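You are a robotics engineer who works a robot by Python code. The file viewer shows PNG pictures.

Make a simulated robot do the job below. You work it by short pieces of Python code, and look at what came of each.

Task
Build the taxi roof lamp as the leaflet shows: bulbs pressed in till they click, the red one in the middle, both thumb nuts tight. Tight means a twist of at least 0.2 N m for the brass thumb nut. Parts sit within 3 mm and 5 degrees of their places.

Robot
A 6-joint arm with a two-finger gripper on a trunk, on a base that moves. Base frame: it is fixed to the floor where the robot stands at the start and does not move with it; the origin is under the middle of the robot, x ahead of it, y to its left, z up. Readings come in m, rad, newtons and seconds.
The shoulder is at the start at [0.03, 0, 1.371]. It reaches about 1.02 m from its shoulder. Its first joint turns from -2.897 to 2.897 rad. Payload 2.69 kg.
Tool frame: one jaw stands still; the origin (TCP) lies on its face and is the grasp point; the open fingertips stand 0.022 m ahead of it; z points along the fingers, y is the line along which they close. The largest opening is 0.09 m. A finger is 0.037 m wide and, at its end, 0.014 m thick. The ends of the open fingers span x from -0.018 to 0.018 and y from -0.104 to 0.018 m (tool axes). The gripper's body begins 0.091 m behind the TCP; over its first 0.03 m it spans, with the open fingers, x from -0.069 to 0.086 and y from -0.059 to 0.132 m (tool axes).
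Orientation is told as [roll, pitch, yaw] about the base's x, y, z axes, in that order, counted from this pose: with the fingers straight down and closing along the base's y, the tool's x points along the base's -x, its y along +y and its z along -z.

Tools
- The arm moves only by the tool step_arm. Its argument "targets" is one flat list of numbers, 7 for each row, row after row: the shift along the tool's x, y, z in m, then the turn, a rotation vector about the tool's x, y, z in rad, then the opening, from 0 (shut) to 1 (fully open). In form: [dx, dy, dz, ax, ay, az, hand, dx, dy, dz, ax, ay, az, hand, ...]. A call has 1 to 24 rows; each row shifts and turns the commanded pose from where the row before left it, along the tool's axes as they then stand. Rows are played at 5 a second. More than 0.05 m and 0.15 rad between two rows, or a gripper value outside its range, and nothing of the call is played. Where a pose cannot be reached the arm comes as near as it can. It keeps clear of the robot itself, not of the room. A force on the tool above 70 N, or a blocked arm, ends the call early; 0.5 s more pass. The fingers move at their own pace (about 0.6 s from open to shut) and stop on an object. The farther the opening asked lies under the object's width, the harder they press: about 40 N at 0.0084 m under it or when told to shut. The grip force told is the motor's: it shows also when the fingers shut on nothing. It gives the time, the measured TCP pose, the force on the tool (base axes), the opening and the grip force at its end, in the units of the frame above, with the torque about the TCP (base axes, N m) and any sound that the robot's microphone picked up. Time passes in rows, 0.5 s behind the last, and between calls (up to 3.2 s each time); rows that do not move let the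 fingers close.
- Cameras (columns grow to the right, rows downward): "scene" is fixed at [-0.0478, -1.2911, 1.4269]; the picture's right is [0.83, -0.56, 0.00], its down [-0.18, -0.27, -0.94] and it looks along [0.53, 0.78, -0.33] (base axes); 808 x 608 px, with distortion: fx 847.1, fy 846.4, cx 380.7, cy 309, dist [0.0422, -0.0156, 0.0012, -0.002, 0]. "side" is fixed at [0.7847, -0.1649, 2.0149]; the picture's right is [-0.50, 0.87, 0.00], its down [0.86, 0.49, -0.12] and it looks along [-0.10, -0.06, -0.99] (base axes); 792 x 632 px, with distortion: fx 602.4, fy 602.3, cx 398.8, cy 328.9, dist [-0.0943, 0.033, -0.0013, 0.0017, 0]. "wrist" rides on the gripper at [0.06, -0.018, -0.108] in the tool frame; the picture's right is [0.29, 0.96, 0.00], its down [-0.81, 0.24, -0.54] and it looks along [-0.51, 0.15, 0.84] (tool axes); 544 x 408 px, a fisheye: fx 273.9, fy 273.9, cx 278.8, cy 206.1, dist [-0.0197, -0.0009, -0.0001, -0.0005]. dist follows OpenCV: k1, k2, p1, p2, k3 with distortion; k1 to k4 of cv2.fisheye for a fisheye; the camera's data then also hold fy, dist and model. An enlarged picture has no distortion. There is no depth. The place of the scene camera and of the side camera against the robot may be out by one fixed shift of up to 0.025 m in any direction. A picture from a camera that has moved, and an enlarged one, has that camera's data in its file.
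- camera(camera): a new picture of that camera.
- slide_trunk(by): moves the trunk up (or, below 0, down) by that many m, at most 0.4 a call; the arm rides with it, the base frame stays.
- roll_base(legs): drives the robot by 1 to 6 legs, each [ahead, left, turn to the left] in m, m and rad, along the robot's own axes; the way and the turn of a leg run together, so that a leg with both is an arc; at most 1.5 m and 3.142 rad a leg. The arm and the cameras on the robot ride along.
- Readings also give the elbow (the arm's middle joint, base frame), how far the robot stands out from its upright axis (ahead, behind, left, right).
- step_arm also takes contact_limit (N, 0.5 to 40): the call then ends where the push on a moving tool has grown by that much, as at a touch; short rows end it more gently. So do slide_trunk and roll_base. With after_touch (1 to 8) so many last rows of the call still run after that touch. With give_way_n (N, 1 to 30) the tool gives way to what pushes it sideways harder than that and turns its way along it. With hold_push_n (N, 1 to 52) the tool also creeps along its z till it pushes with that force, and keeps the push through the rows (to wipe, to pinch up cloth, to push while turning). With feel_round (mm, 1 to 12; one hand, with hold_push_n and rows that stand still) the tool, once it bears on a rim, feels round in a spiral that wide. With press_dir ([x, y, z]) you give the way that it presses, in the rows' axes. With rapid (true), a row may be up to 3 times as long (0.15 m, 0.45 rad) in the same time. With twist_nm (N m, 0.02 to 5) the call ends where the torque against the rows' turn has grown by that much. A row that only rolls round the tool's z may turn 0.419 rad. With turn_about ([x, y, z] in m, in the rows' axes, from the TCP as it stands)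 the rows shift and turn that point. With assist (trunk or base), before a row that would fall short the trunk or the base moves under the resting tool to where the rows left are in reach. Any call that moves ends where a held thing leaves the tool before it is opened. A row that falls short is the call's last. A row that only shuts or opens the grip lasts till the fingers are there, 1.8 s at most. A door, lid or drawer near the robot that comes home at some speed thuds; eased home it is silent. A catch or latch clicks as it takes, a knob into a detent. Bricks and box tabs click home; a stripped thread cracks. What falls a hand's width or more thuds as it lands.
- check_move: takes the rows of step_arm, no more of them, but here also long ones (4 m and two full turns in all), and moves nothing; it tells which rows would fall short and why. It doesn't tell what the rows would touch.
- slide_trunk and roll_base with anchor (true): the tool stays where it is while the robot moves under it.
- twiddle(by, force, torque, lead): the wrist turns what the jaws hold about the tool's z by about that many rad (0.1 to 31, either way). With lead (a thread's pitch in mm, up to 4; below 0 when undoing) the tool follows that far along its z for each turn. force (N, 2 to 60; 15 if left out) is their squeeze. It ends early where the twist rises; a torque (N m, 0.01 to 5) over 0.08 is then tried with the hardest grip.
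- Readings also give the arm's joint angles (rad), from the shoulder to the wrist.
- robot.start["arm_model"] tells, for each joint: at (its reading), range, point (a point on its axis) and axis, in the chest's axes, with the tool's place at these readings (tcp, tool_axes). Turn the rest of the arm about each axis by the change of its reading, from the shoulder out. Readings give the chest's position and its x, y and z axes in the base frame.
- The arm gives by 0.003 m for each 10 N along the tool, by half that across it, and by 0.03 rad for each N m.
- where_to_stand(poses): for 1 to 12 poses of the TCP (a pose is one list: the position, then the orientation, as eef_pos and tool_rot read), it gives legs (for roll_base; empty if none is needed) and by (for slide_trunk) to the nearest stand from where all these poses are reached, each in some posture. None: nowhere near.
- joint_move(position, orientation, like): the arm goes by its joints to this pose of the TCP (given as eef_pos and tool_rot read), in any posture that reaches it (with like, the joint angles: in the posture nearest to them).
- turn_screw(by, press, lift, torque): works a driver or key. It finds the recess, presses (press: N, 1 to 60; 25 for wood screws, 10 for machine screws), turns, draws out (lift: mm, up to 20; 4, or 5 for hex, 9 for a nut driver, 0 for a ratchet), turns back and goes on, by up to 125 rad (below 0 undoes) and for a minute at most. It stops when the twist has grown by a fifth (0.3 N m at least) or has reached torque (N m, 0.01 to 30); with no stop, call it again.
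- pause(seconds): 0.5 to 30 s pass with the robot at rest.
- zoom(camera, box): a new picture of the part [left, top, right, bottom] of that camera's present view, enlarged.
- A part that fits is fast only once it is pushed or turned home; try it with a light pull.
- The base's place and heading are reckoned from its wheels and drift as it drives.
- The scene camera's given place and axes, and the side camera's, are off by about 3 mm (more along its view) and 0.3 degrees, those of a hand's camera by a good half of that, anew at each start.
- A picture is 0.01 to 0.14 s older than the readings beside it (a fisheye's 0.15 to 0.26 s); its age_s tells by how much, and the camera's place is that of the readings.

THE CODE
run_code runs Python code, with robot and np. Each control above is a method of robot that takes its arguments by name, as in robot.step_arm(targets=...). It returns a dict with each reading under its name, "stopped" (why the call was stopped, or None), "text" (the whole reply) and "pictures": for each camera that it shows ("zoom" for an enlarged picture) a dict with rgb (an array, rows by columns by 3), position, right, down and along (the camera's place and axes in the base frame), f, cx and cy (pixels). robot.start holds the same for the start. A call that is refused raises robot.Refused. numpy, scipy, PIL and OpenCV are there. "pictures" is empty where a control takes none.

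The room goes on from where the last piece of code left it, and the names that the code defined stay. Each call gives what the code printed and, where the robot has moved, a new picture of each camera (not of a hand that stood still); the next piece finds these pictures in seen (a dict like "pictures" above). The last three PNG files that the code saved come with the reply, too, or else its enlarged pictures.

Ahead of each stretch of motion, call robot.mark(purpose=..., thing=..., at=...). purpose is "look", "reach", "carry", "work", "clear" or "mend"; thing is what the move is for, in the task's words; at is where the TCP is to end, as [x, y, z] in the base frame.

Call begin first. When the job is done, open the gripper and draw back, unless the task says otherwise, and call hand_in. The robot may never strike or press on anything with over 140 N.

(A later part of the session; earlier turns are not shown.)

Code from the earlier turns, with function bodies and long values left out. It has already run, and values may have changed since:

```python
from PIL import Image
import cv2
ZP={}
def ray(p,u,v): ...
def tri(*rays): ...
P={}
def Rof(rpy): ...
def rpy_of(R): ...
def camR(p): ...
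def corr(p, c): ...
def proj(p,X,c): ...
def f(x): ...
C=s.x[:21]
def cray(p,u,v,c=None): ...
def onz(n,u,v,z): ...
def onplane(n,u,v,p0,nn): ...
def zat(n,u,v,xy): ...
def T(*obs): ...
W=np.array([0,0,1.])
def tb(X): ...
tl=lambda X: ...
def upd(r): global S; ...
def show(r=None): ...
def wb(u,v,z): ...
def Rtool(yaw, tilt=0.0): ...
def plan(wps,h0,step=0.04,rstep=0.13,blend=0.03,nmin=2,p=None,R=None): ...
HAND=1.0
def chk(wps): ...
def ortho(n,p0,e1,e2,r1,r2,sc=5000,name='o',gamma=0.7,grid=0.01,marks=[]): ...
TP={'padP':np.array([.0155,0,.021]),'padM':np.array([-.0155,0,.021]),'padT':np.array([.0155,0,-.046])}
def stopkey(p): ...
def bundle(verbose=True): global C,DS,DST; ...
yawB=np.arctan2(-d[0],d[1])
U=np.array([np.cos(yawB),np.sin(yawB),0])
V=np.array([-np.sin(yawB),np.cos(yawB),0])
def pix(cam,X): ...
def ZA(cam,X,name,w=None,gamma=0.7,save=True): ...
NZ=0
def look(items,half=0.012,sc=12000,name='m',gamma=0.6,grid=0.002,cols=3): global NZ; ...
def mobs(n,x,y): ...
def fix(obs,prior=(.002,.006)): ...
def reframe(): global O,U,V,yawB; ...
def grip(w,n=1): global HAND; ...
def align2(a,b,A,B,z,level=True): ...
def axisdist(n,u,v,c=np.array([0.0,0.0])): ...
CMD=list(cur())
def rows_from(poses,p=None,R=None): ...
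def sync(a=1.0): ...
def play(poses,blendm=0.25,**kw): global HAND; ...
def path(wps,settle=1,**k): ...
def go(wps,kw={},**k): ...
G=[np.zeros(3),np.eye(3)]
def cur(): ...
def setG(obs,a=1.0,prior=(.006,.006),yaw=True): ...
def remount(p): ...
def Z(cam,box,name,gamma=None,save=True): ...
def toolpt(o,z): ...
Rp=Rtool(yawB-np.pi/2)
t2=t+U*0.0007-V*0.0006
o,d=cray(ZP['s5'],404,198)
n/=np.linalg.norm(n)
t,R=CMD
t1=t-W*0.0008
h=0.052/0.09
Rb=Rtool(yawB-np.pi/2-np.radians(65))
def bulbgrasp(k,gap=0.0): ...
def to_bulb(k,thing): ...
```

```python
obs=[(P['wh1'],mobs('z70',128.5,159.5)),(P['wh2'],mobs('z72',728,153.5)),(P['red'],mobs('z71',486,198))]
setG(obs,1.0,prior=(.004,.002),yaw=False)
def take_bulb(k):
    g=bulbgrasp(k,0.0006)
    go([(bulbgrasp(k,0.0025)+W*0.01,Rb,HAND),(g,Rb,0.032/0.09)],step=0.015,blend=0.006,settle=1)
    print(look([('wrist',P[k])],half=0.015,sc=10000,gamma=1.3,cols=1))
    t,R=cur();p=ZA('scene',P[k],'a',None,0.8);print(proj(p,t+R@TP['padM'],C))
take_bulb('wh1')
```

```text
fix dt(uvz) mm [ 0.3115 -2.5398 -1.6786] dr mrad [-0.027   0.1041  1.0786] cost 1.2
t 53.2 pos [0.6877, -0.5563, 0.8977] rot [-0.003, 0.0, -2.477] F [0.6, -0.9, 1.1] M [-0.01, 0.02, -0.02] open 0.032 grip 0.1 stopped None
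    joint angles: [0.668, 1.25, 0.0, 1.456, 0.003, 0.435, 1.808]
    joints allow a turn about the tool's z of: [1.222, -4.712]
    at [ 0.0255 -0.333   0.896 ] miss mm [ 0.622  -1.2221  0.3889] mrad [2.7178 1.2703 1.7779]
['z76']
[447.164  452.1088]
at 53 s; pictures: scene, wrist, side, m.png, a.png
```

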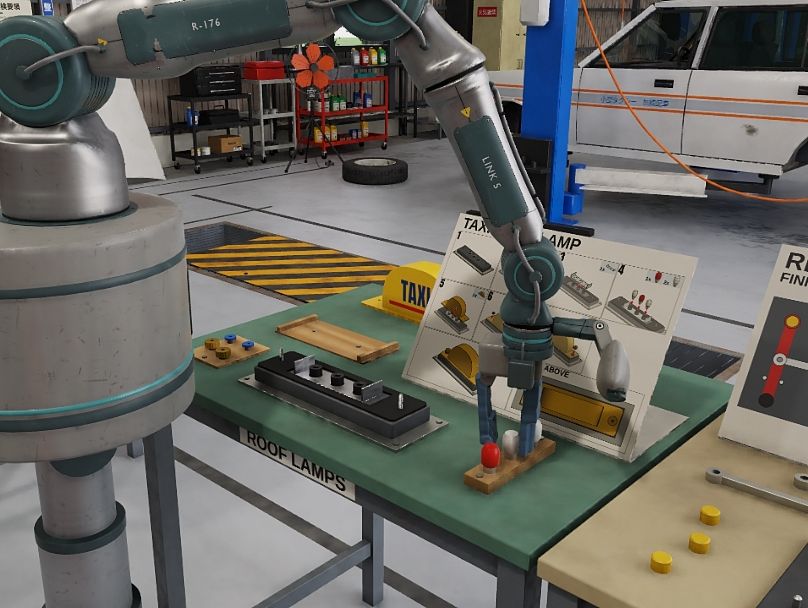

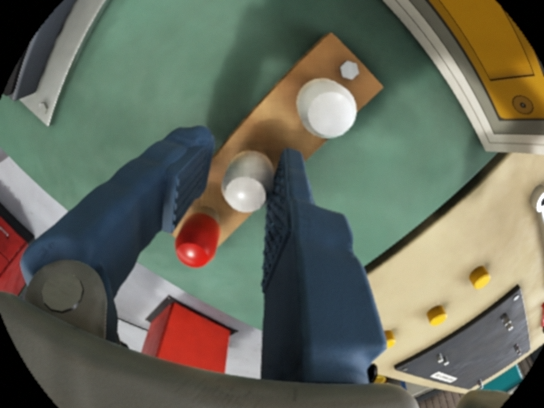

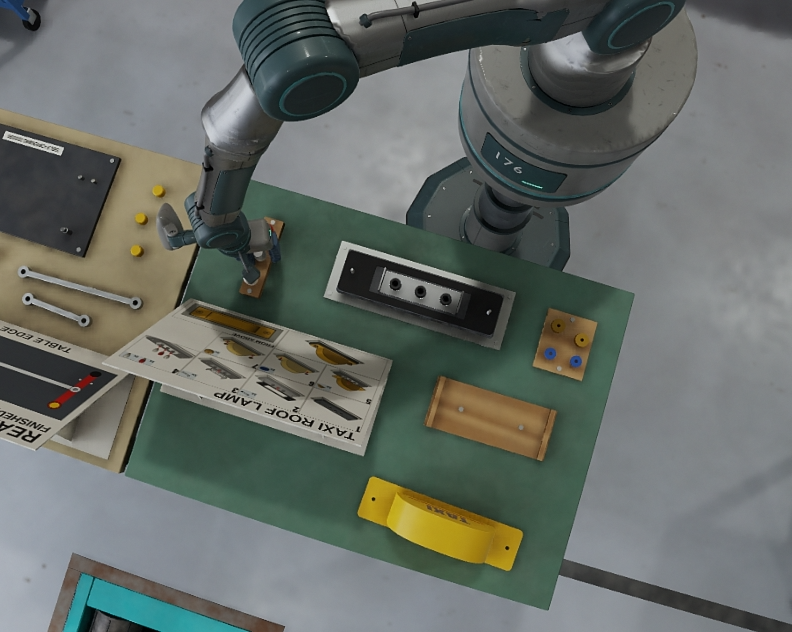

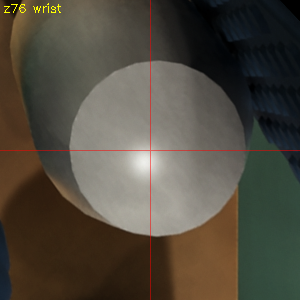

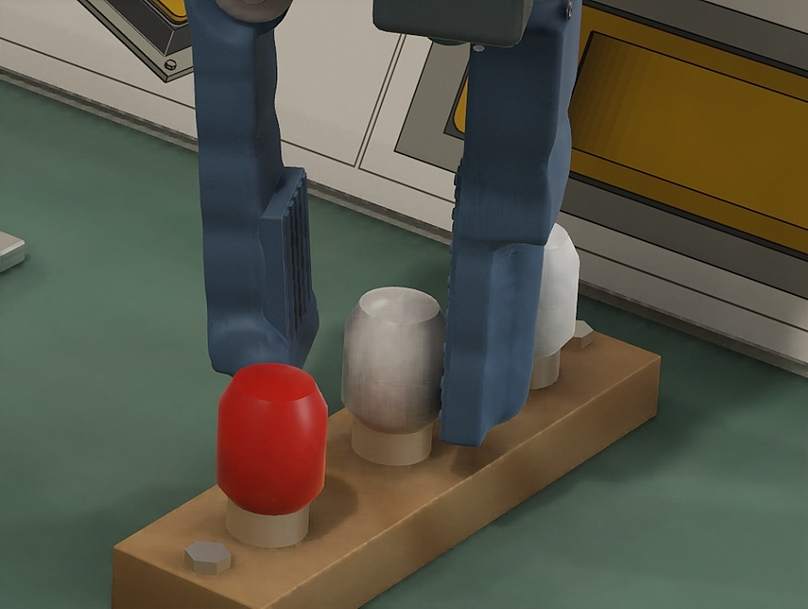

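```python
grip(0.0162,1)
p=ZA('scene',P['wh1'],'a',None,0.8)
print(look([('wrist',P['wh1'])],half=0.015,sc=10000,gamma=1.3,cols=1))
```

```text
t 54.4 pos [0.6877, -0.5566, 0.8973] rot [-0.001, 0.002, -2.477] F [-0.3, -0.2, -0.2] M [-0.01, -0.04, -0.01] open 0.0223 grip 23.7 stopped None
    mean force: [0.03, -0.05, 0.03]
    joint angles: [0.668, 1.25, 0.0, 1.457, 0.003, 0.431, 1.806]
    joints allow a turn about the tool's z of: [1.222, -4.712]
['z77']
at 54 s; pictures: scene, wrist, side, a.png, m.png
```

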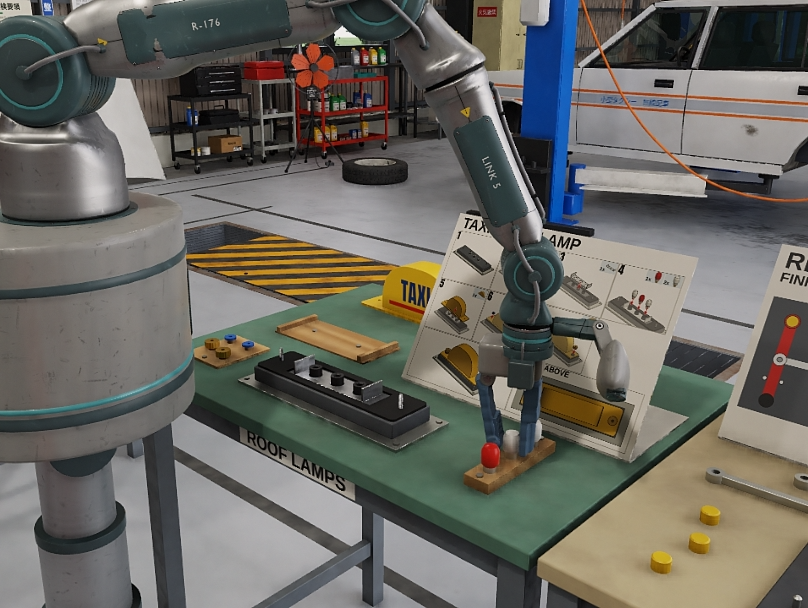

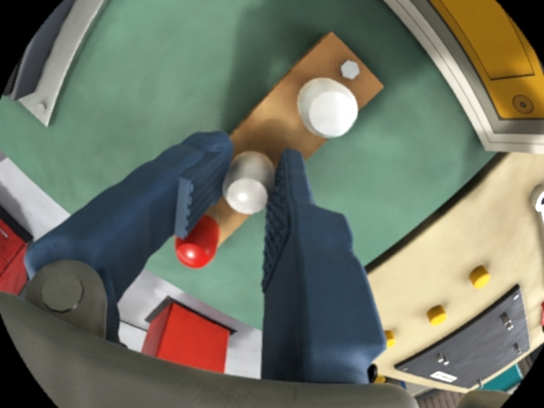

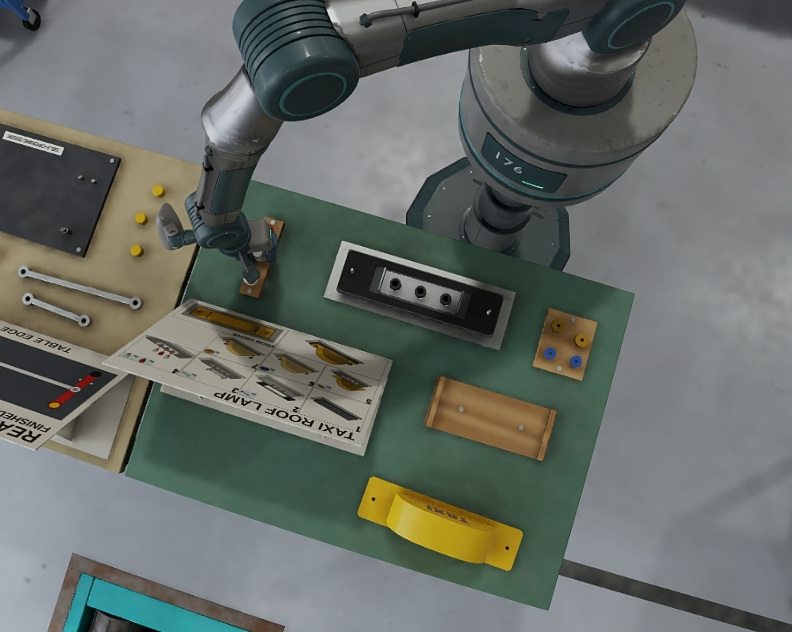

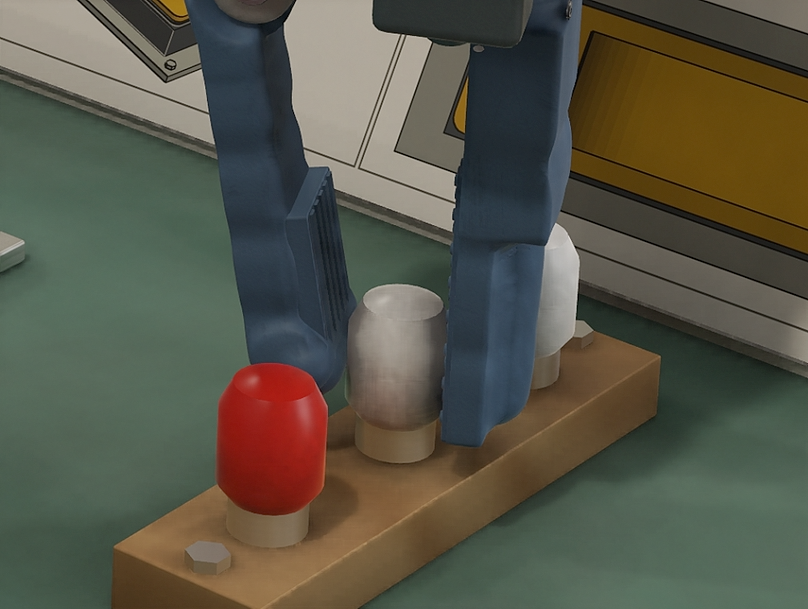

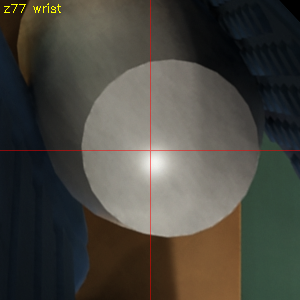

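```python
def shiftG(du,dv,dz):
    d=(U*du+V*dv+W*dz)/1000;G[0]=G[0]+d;CMD[0]=CMD[0]+d
BT=toolpt(mobs('z77',170.5,148.5),P['wh1'][2]-0.0005);print(BT)
def carry_bulb(sock,thing,h):
    t,R=CMD
    tg=P[sock]+W*(0.0365+0.020)-Rp@BT
    robot.mark(purpose='carry',thing=thing,at=list(tg-W*0.02))
    a=t.copy();a[2]=0.98;b=tg.copy();b[2]=0.98
    q=[(t+W*0.004,R,HAND),(t+W*0.014,R,h)]
    q+=path([(a,R,h),(b,Rp,h),(tg,Rp,h)],p=q[-1][0],R=R,h=h,step=0.036,rstep=0.145,blend=0.025,settle=2)
    play(q)
    ZA('scene',P[sock]+W*0.015,'a',None,0.7);ZA('wrist',P[sock]+W*0.015,'b',110,0.7)
shiftG(0.2,1.7,0.9)
carry_bulb('sockR','white bulb',0.013/0.09)
```

```text
[-0.0009 -0.0123 -0.0057]
t 57.9 pos [0.6119, -0.2836, 0.9509] rot [0.001, -0.004, -1.343] F [-0.4, 0.0, 0.1] M [-0.01, -0.02, 0.0] open 0.0223 grip 39.2 stopped None
    mean force: [-0.17, 0.31, -0.09]
    joint angles: [0.241, 0.979, 0.0, 2.161, 0.084, -0.002, 1.021]
    joints allow a turn about the tool's z of: [4.014, -5.585]
    at [ 0.0131 -0.0486  0.9501] miss mm [0.7324 0.5764 1.6549] mrad [-3.9993 -1.0026  1.3159]
at 58 s; pictures: scene, wrist, side, a.png, b.png
```

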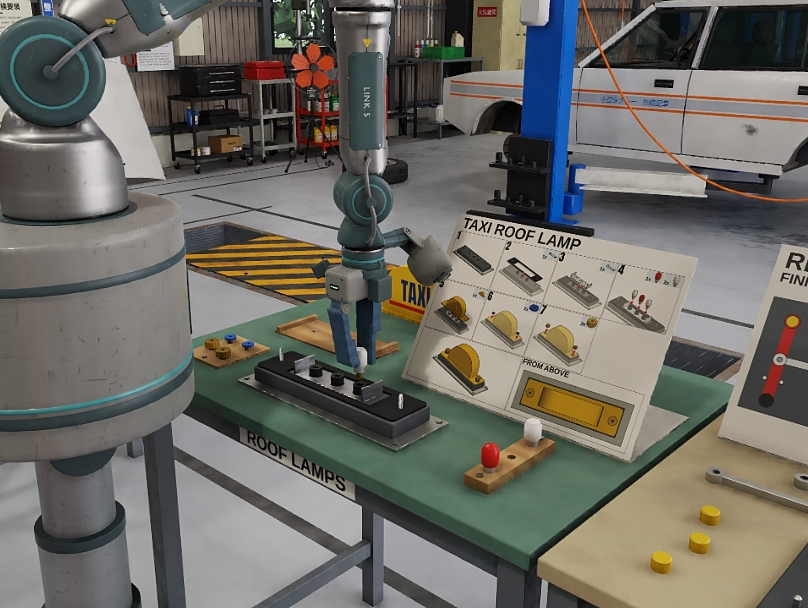

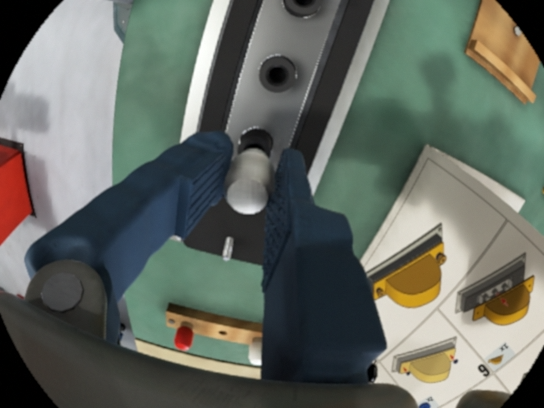

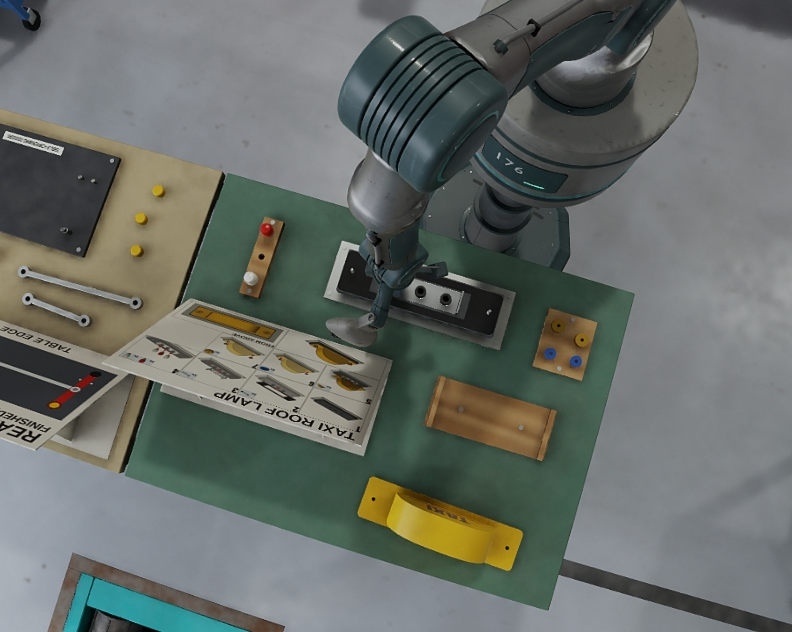

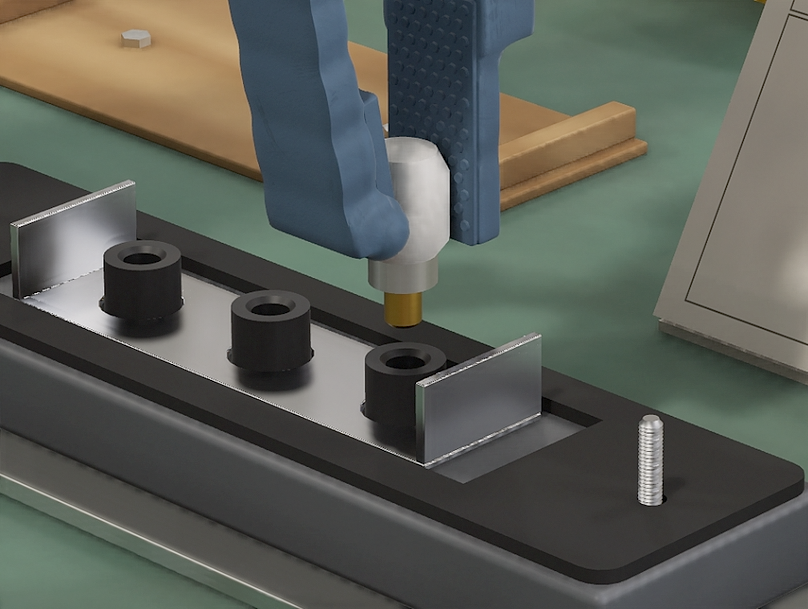

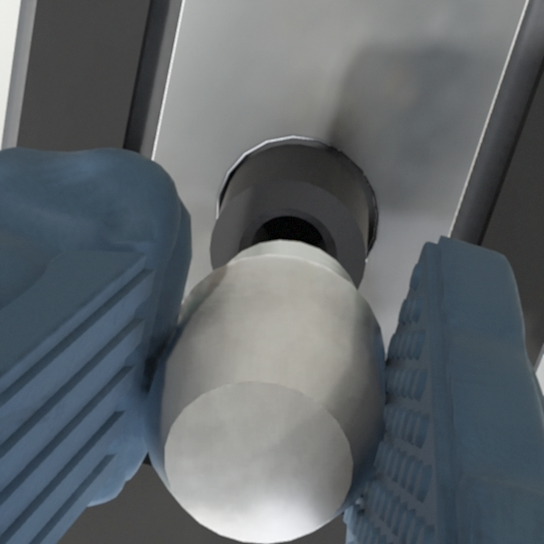

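```python
AV={}
def axisview(X,cams=('scene','wrist'),zr=(-0.06,0.012),half=0.018,sc=11000,gamma=0.7,name='m'):
    global NZ
    ims=[]
    for cam in cams:
        NZ+=1;n='z%d'%NZ;ZA(cam,X-W*np.mean(zr),n,110 if cam=='wrist' else None,save=False)
        o,_=corr(ZP[n],C);d=(X-o)*[1,1,0];d/=np.linalg.norm(d);e=np.cross(d,W);AV[cam]=(e,half,sc,n)
        if cam=='scene': im=ortho(n,X,e,-W,(-half,half),zr,sc=sc,name=None,gamma=gamma,grid=0.005)
        else:
            l=(X-o)/np.linalg.norm(X-o);e2=np.cross(l,e)
            hh=zr[1]-zr[0];im=ortho(n,X,e,e2,(-half,half),(-hh*0.7,hh*0.3),sc=sc,name=None,gamma=gamma,grid=0.005)
        c=int(round(half*sc));ov=im.copy();cv2.line(ov,(c,0),(c,im.shape[0]),(255,0,0),1);ims.append(cv2.addWeighted(im,.5,ov,.5,0)[:,:2*c])
    h=min(i.shape[0] for i in ims)
    Image.fromarray(np.hstack([i[:h] for i in ims])).save(name+'.png')
    print({c:(AV[c][0]@U,AV[c][0]@V) for c in cams})
axisview(P['sockR'])
t,R=cur()
print(look([('wrist',P['sockM']),('wrist',P['studR']),('wrist',t+R@BT)],half=0.015,sc=10000,gamma=0.7,name='n'))
```

```text
{'scene': (np.float64(0.701832429205241), np.float64(-0.7123420816685408)), 'wrist': (np.float64(-0.9979843907849689), np.float64(-0.06345987511455033))}
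['z80', 'z81', 'z82']
at 58 s; pictures: m.png, n.png
```

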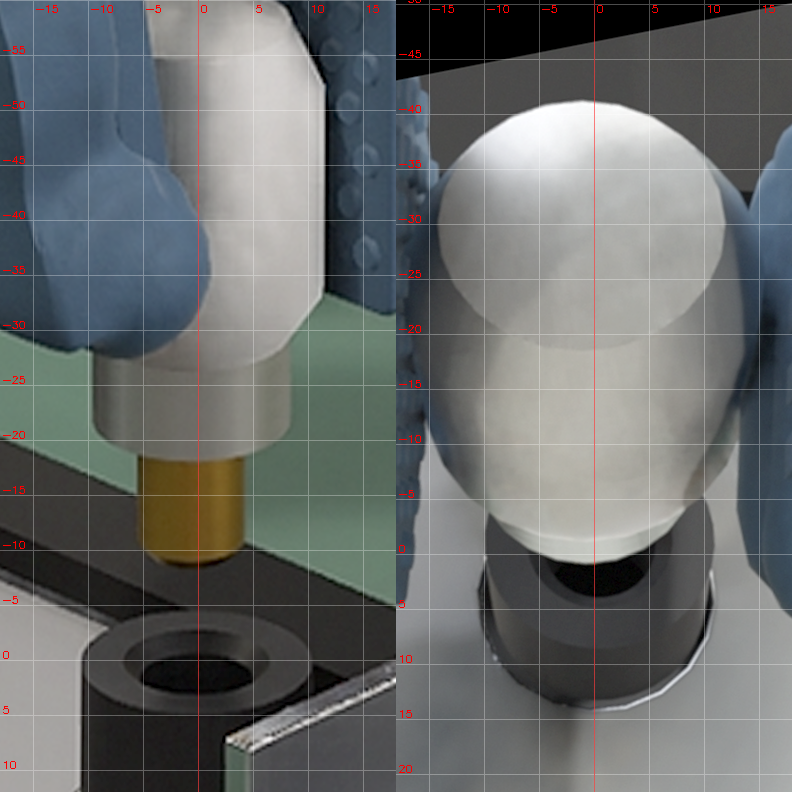

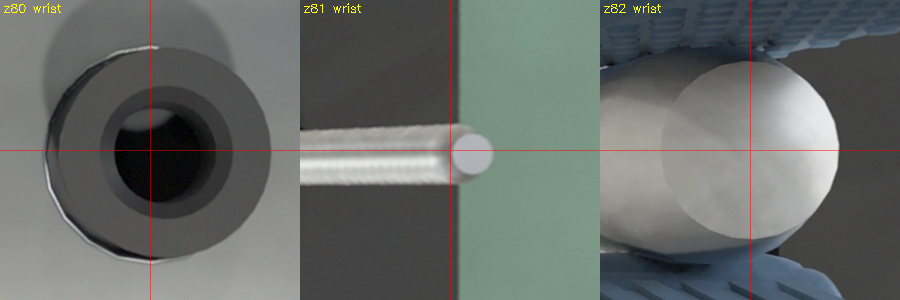

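```python
shiftG(0.2,1.0,0.3)
t,R=CMD;t2=t-U*0.0009-V*0.0018
robot.mark(purpose='work',thing='white bulb',at=list(t2-W*0.022))
play([(t2-W*d,R,HAND) for d in (0.003,0.006,0.009,0.0115,0.014,0.0165,0.019,0.021,0.023)],contact_limit=6)
axisview(P['sockR'])
```

```text
t 60.4 pos [0.6111, -0.2835, 0.9284] rot [0.001, -0.004, -1.343] F [-2.1, 0.7, -0.9] M [0.02, -0.06, 0.01] open 0.0223 grip 39.0 stopped stopped in row 9: the force on the tool changed by as much as was asked; the commanded pose now lies on the row's line, as far along as the tool got
    joint angles: [0.246, 1.035, 0.0, 2.131, 0.012, -0.028, 1.089]
    joints allow a turn about the tool's z of: [3.316, -5.934]
    heard: snap
    stopped in row 9: the force on the tool changed by as much as was asked; the commanded pose now lies on the row's line, as far along as the tool got
    at [ 0.0125 -0.0473  0.9279] miss mm [0.6921 2.5094 1.7411] mrad [-2.9995 -0.752   0.9869]
{'scene': (np.float64(0.701832429205241), np.float64(-0.7123420816685408)), 'wrist': (np.float64(-0.9974859347907573), np.float64(-0.070864729552923))}
at 60 s; pictures: scene, wrist, side, m.png
```

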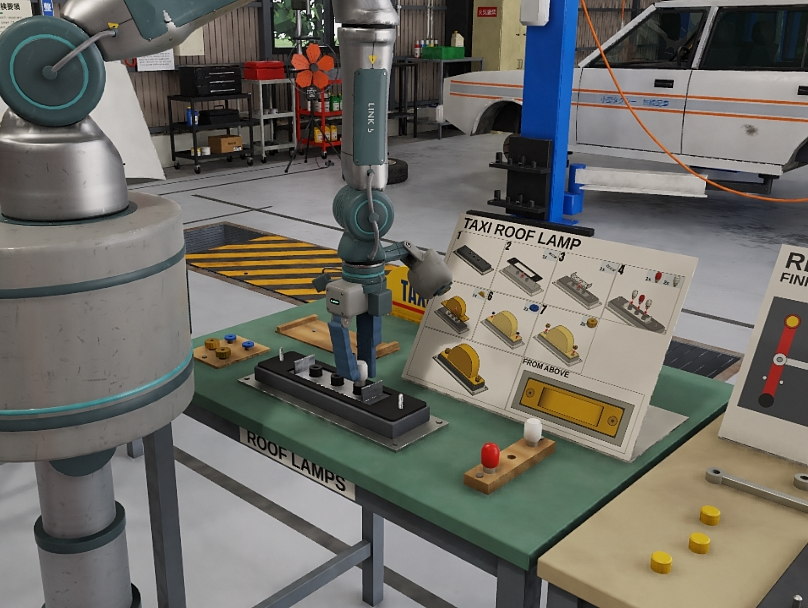

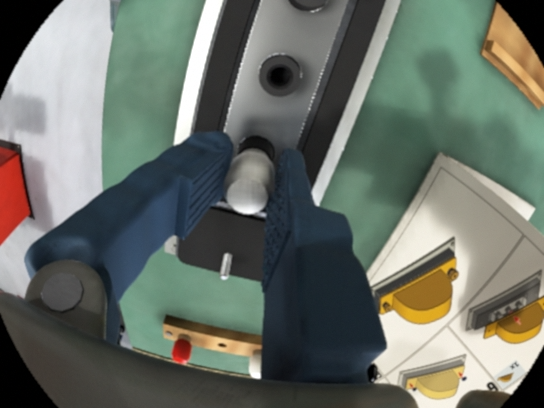

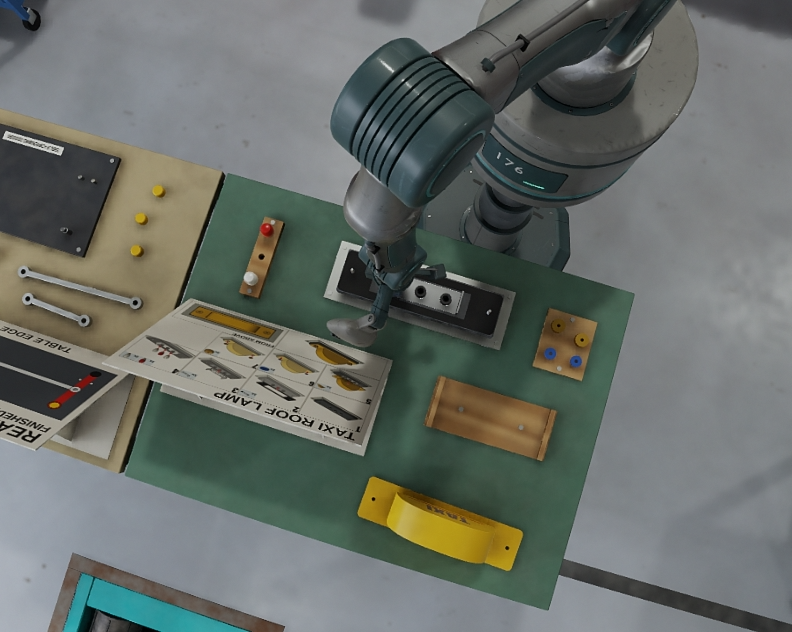

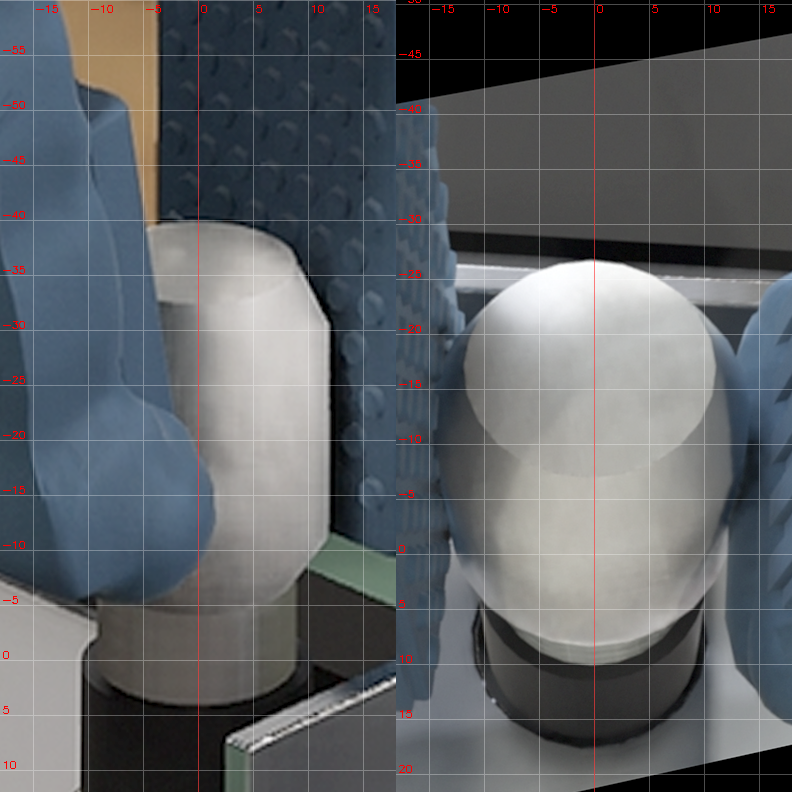

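```python
t,R=CMD
play([(t+W*0.0008,R,HAND)]*3,blendm=0)
axisview(P['sockR'],cams=('scene',))
```

```text
t 61.0 pos [0.6111, -0.2835, 0.9284] rot [0.001, -0.004, -1.343] F [-1.1, 0.4, -2.5] M [0.04, -0.09, -0.01] open 0.0223 grip 38.9 stopped None
    mean force: [-1.84, 0.58, -2.54]
    joint angles: [0.246, 1.033, 0.0, 2.133, 0.009, -0.03, 1.093]
    joints allow a turn about the tool's z of: [3.316, -5.934]
    at [ 0.0125 -0.0473  0.9279] miss mm [ 0.   0.  -0.8] mrad [0. 0. 0.]
{'scene': (np.float64(0.701832429205241), np.float64(-0.7123420816685408))}
at 61 s; pictures: scene, wrist, side, m.png
```

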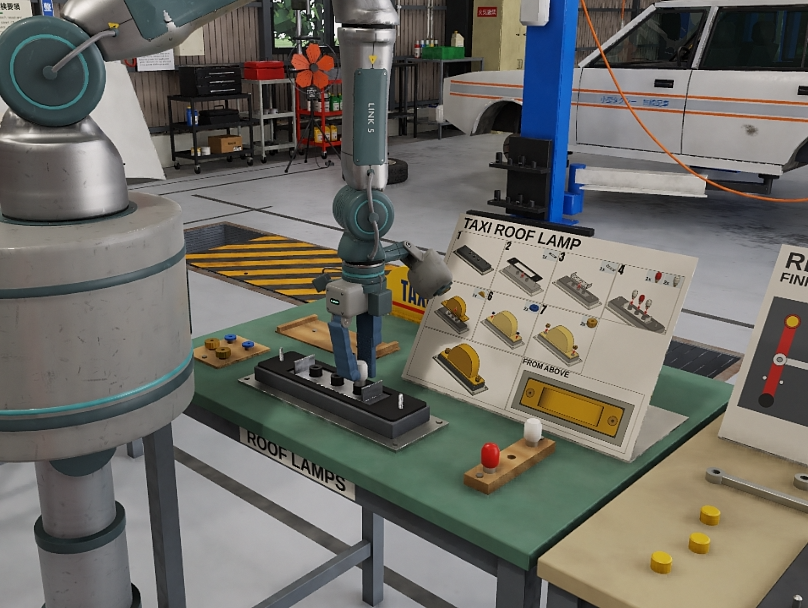

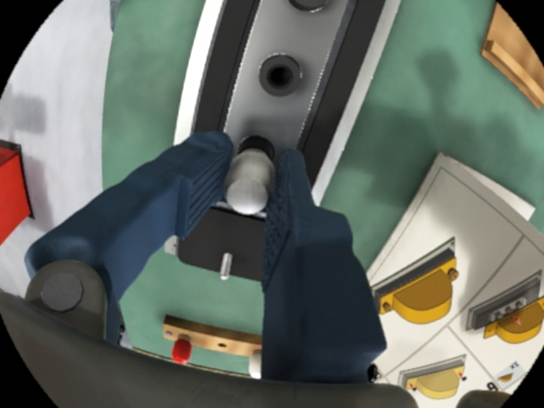

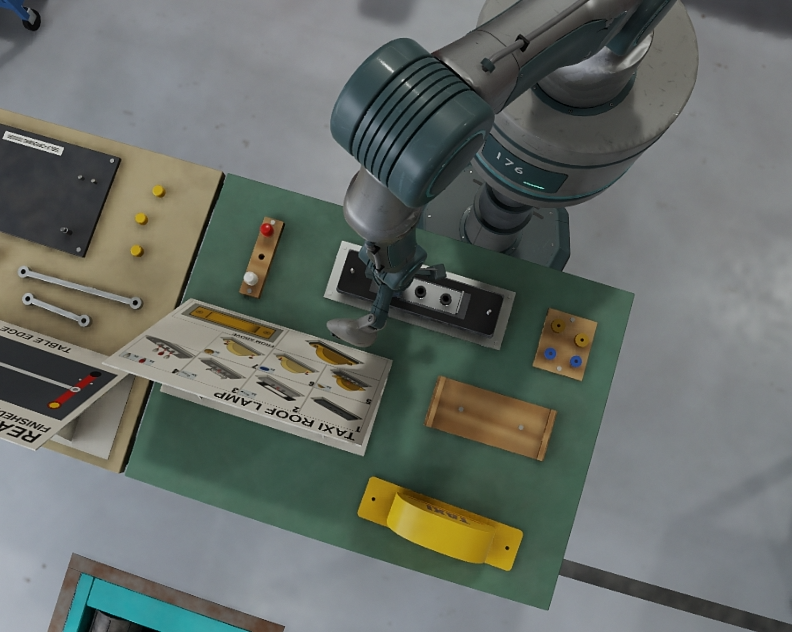

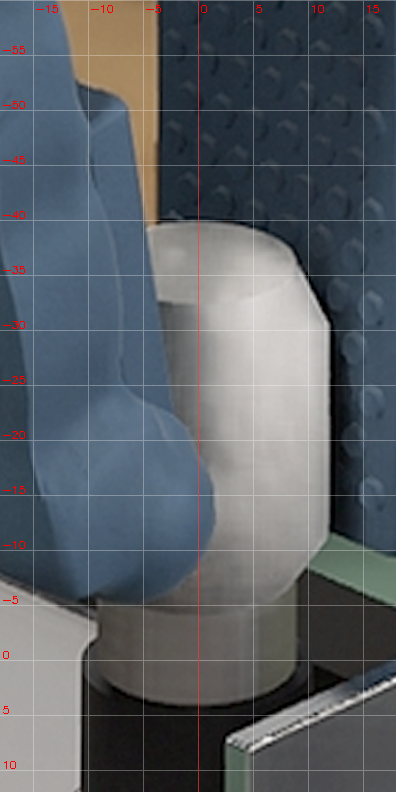

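```python
def to_bulb(k,thing,was):
    t,R=CMD;g=bulbgrasp(k,0.0035);h=0.038/0.09
    robot.mark(purpose='clear',thing=was,at=list(t+W*0.06))
    t1=t+R[:,1]*0.003
    play([(t-W*0.0006,R,h),(t1,R,h)],blendm=0.5)
    robot.mark(purpose='reach',thing=thing,at=list(bulbgrasp(k)))
    t,R=CMD
    a=t.copy();a[2]=0.995;b=g.copy();b[2]=0.975
    go([(a,R,h),(b,Rb,h),(g+W*0.036,Rb,h)],step=0.04,rstep=0.145,blend=0.03,settle=1)
    print(look([('wrist',P[k]),('wrist',P['bb1']),('wrist',P['wh2'])],half=0.015,sc=10000,gamma=1.3))
    t,R=cur();p=ZA('scene',P[k],'a',None,0.8);print(proj(p,t+R@TP['padM'],C))
shiftG(-0.3,-1.9,-0.6)
to_bulb('red','red bulb','white bulb')
```

```text
t 62.3 pos [0.6148, -0.2849, 0.9303] rot [0.0, -0.002, -1.343] F [0.4, 0.3, 0.2] M [-0.01, -0.03, 0.01] open 0.0381 grip 0.1 stopped None
    joint angles: [0.244, 1.03, 0.0, 2.126, 0.021, -0.017, 1.082]
    joints allow a turn about the tool's z of: [3.491, -6.283]
    at [ 0.0155 -0.0514  0.9292] miss mm [ 0.2911 -2.199   1.097 ] mrad [ 1.9987  1.0026 -0.003 ]
t 65.2 pos [0.6405, -0.5713, 0.9324] rot [-0.01, 0.001, -2.475] F [-0.2, 0.0, -0.1] M [-0.01, -0.03, 0.0] open 0.0381 grip 0.1 stopped None
    joint angles: [0.744, 1.143, 0.0, 1.6, 0.007, 0.4, 1.726]
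    joints allow a turn about the tool's z of: [1.222, -4.712]
    at [-0.0238 -0.3362  0.9313] miss mm [ 0.0152 -1.7684 -0.2727] mrad [9.4794 3.3378 3.7829]
['z86', 'z87', 'z88']
[469.3546 315.9222]
at 65 s; pictures: scene, wrist, side, m.png, a.png
```

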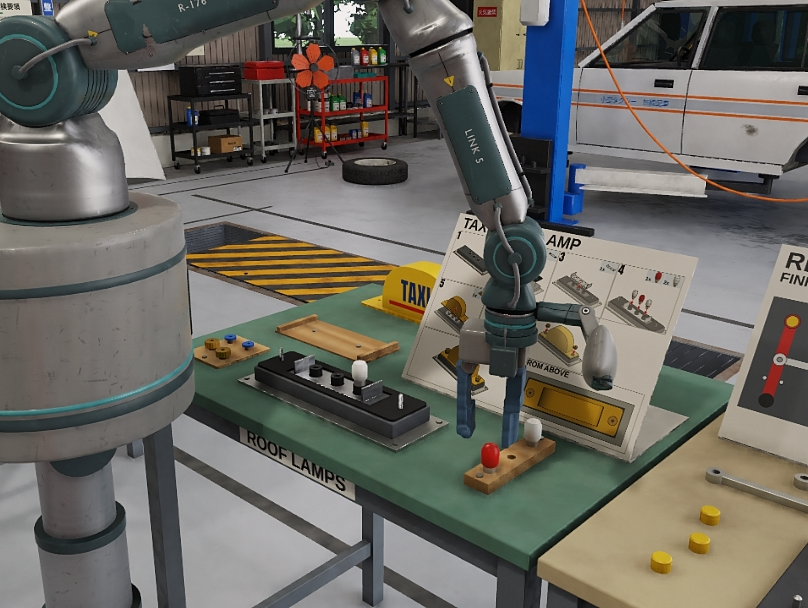

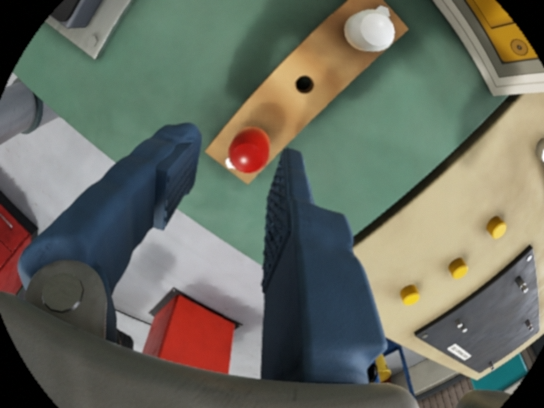

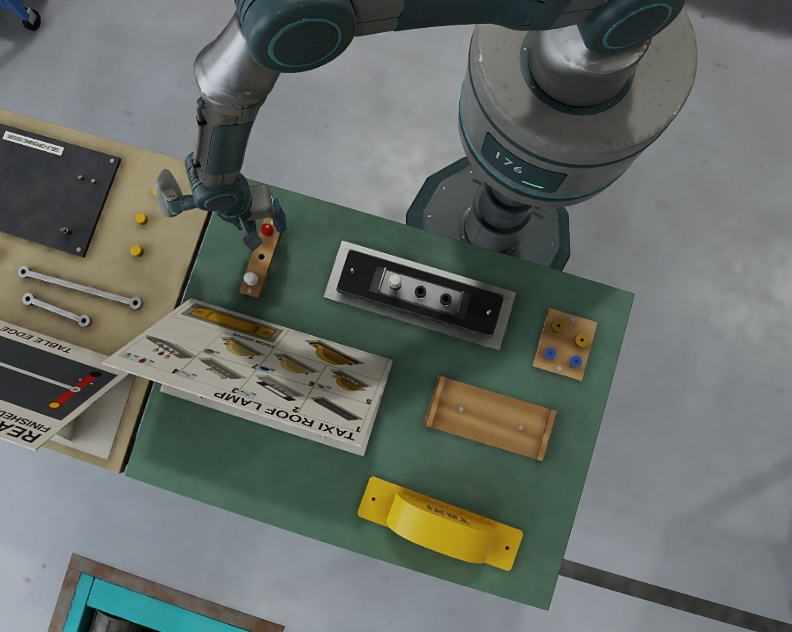

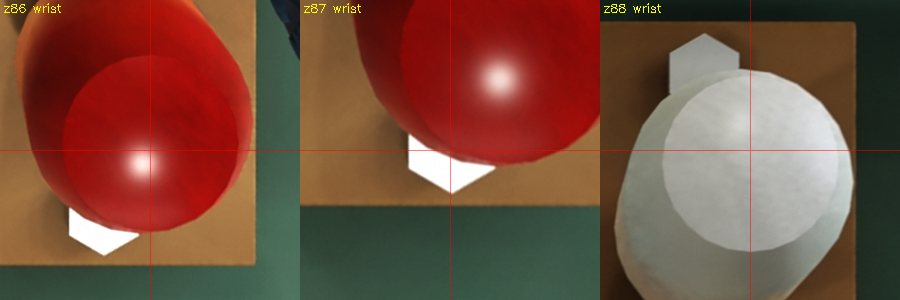

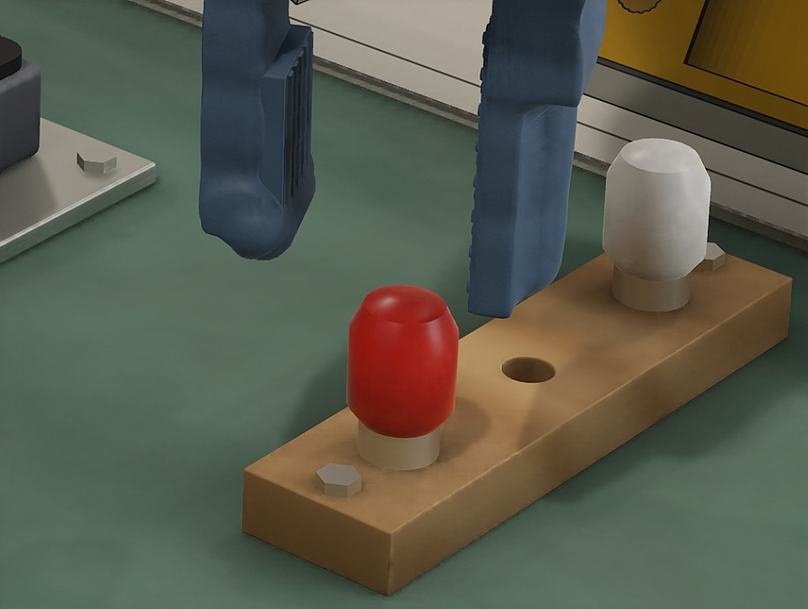

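```python
def take_bulb(k):
    g=bulbgrasp(k,0.0008)
    go([(bulbgrasp(k,0.003)+W*0.01,Rb,HAND),(g,Rb,0.032/0.09)],step=0.015,blend=0.006,settle=0)
    grip(0.0145,1)
    print(look([('wrist',P[k])],half=0.015,sc=10000,gamma=1.1,cols=1))
    t,R=cur();p=ZA('scene',P[k],'a',None,0.8);print(proj(p,t+R@TP['padM'],C))
take_bulb('red')
```

```text
t 66.5 pos [0.6383, -0.5673, 0.8962] rot [-0.004, 0.002, -2.483] F [0.7, 0.3, -0.4] M [-0.01, 0.01, -0.01] open 0.0325 grip 0.2 stopped None
    joint angles: [0.742, 1.218, 0.0, 1.567, 0.014, 0.354, 1.73]
    joints allow a turn about the tool's z of: [1.222, -4.712]
    at [-0.025  -0.3319  0.8951] miss mm [-0.0894  0.1765 -0.4727] mrad [ 4.4702 -0.1316 -4.2181]
t 67.3 pos [0.6386, -0.5677, 0.8958] rot [-0.004, 0.002, -2.483] F [-0.3, -0.5, -0.3] M [0.0, 0.01, 0.01] open 0.0223 grip 32.4 stopped None
    mean force: [-0.01, 0.15, -0.28]
    joint angles: [0.744, 1.22, 0.0, 1.564, 0.014, 0.356, 1.728]
    joints allow a turn about the tool's z of: [1.222, -4.712]
['z89']
[443.6601 461.3228]
at 67 s; pictures: scene, wrist, side, m.png, a.png
```

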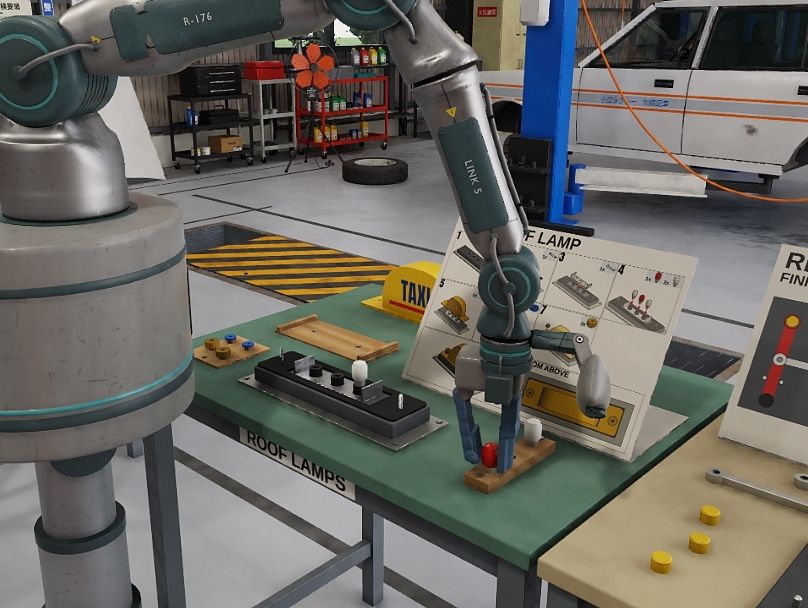

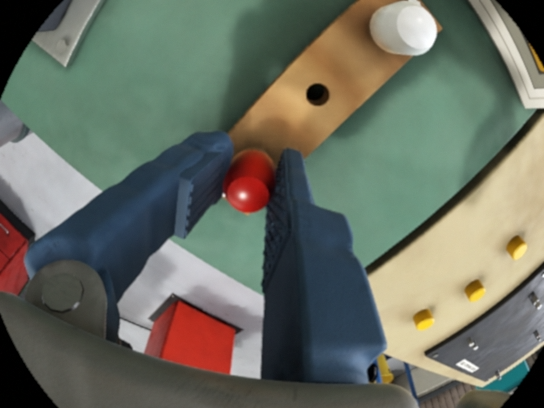

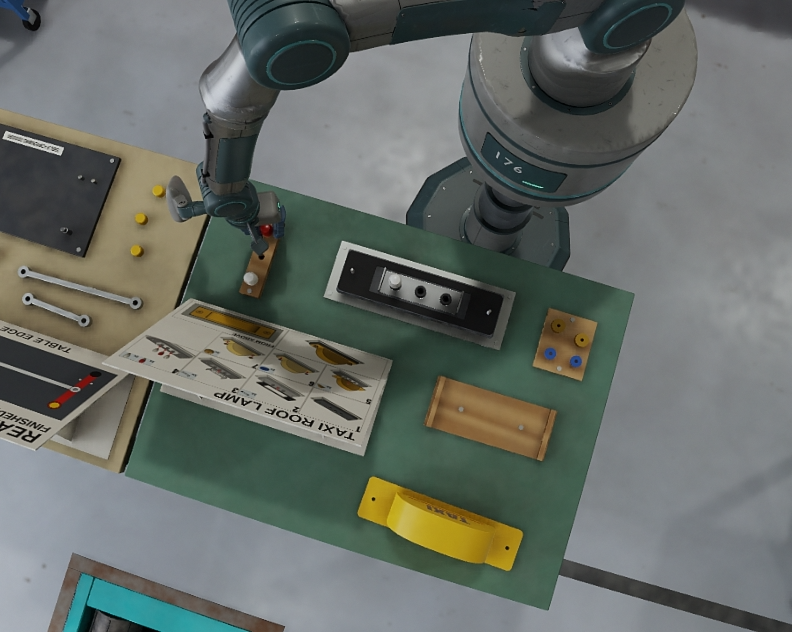

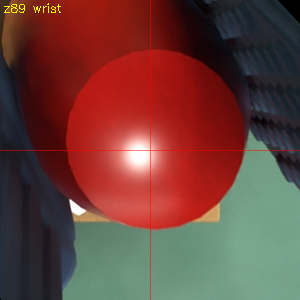

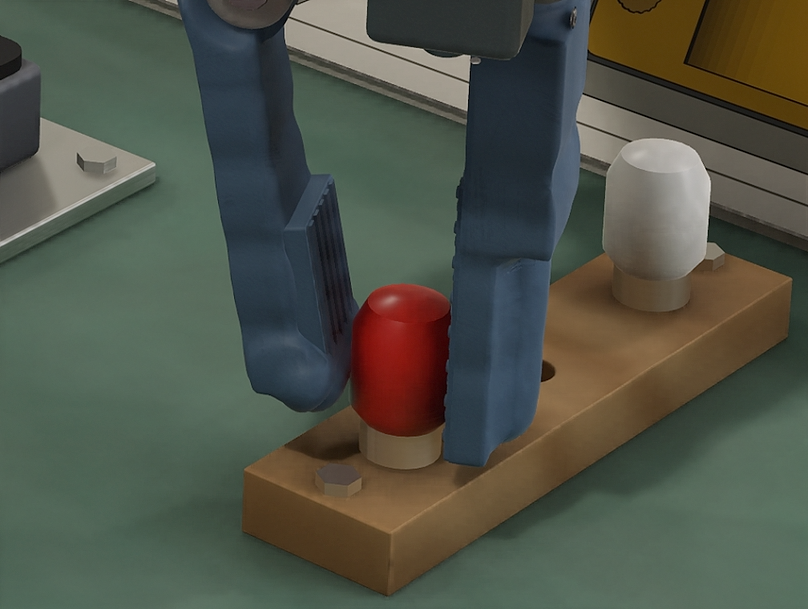

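```python
BT=toolpt(mobs('z89',156,139),P['red'][2]-0.0003);print(BT)
def carry_bulb(sock,thing):
    t,R=CMD;h=HAND
    tg=P[sock]+W*(0.0365+0.016)-Rp@BT
    robot.mark(purpose='carry',thing=thing,at=list(tg-W*0.016))
    a=t.copy();a[2]=0.985;b=tg.copy();b[2]=1.003
    q=[(t+W*0.004,R,HAND),(t+W*0.014,R,h)]
    q+=path([(a,R,h),(b,Rp,h),(tg,Rp,h)],p=q[-1][0],R=R,h=h,step=0.036,rstep=0.145,blend=0.022,settle=2)
    play(q)
    axisview(P[sock])
    t,R=cur()
    print(look([('wrist',P['sockL' if sock!='sockL' else 'studL']),('wrist',P['gb2']),('wrist',t+R@BT)],half=0.015,sc=10000,gamma=0.7,name='n'))
shiftG(0.2,1.6,0.6)
carry_bulb('sockM','red bulb')
```

```text
[ 0.0005 -0.0121 -0.0067]
t 71.9 pos [0.6013, -0.2376, 0.9437] rot [-0.003, -0.002, -1.343] F [0.3, -0.4, -0.8] M [-0.03, 0.01, 0.0] open 0.0223 grip 32.2 stopped None
    mean force: [0.0, 0.05, -0.23]
    joint angles: [0.133, 0.991, 0.0, 2.201, 0.054, -0.052, 1.157]
    joints allow a turn about the tool's z of: [1.92, -4.363]
    at [ 0.0132 -0.0007  0.9432] miss mm [ 1.0474 -0.1205 -0.0324] mrad [-2.002   2.9987  1.3109]
{'scene': (np.float64(0.7220659444071202), np.float64(-0.6918242348512036)), 'wrist': (np.float64(-0.9984190494223681), np.float64(-0.056208555848150384))}
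['z92', 'z93', 'z94']
at 72 s; pictures: scene, wrist, side, m.png, n.png
```

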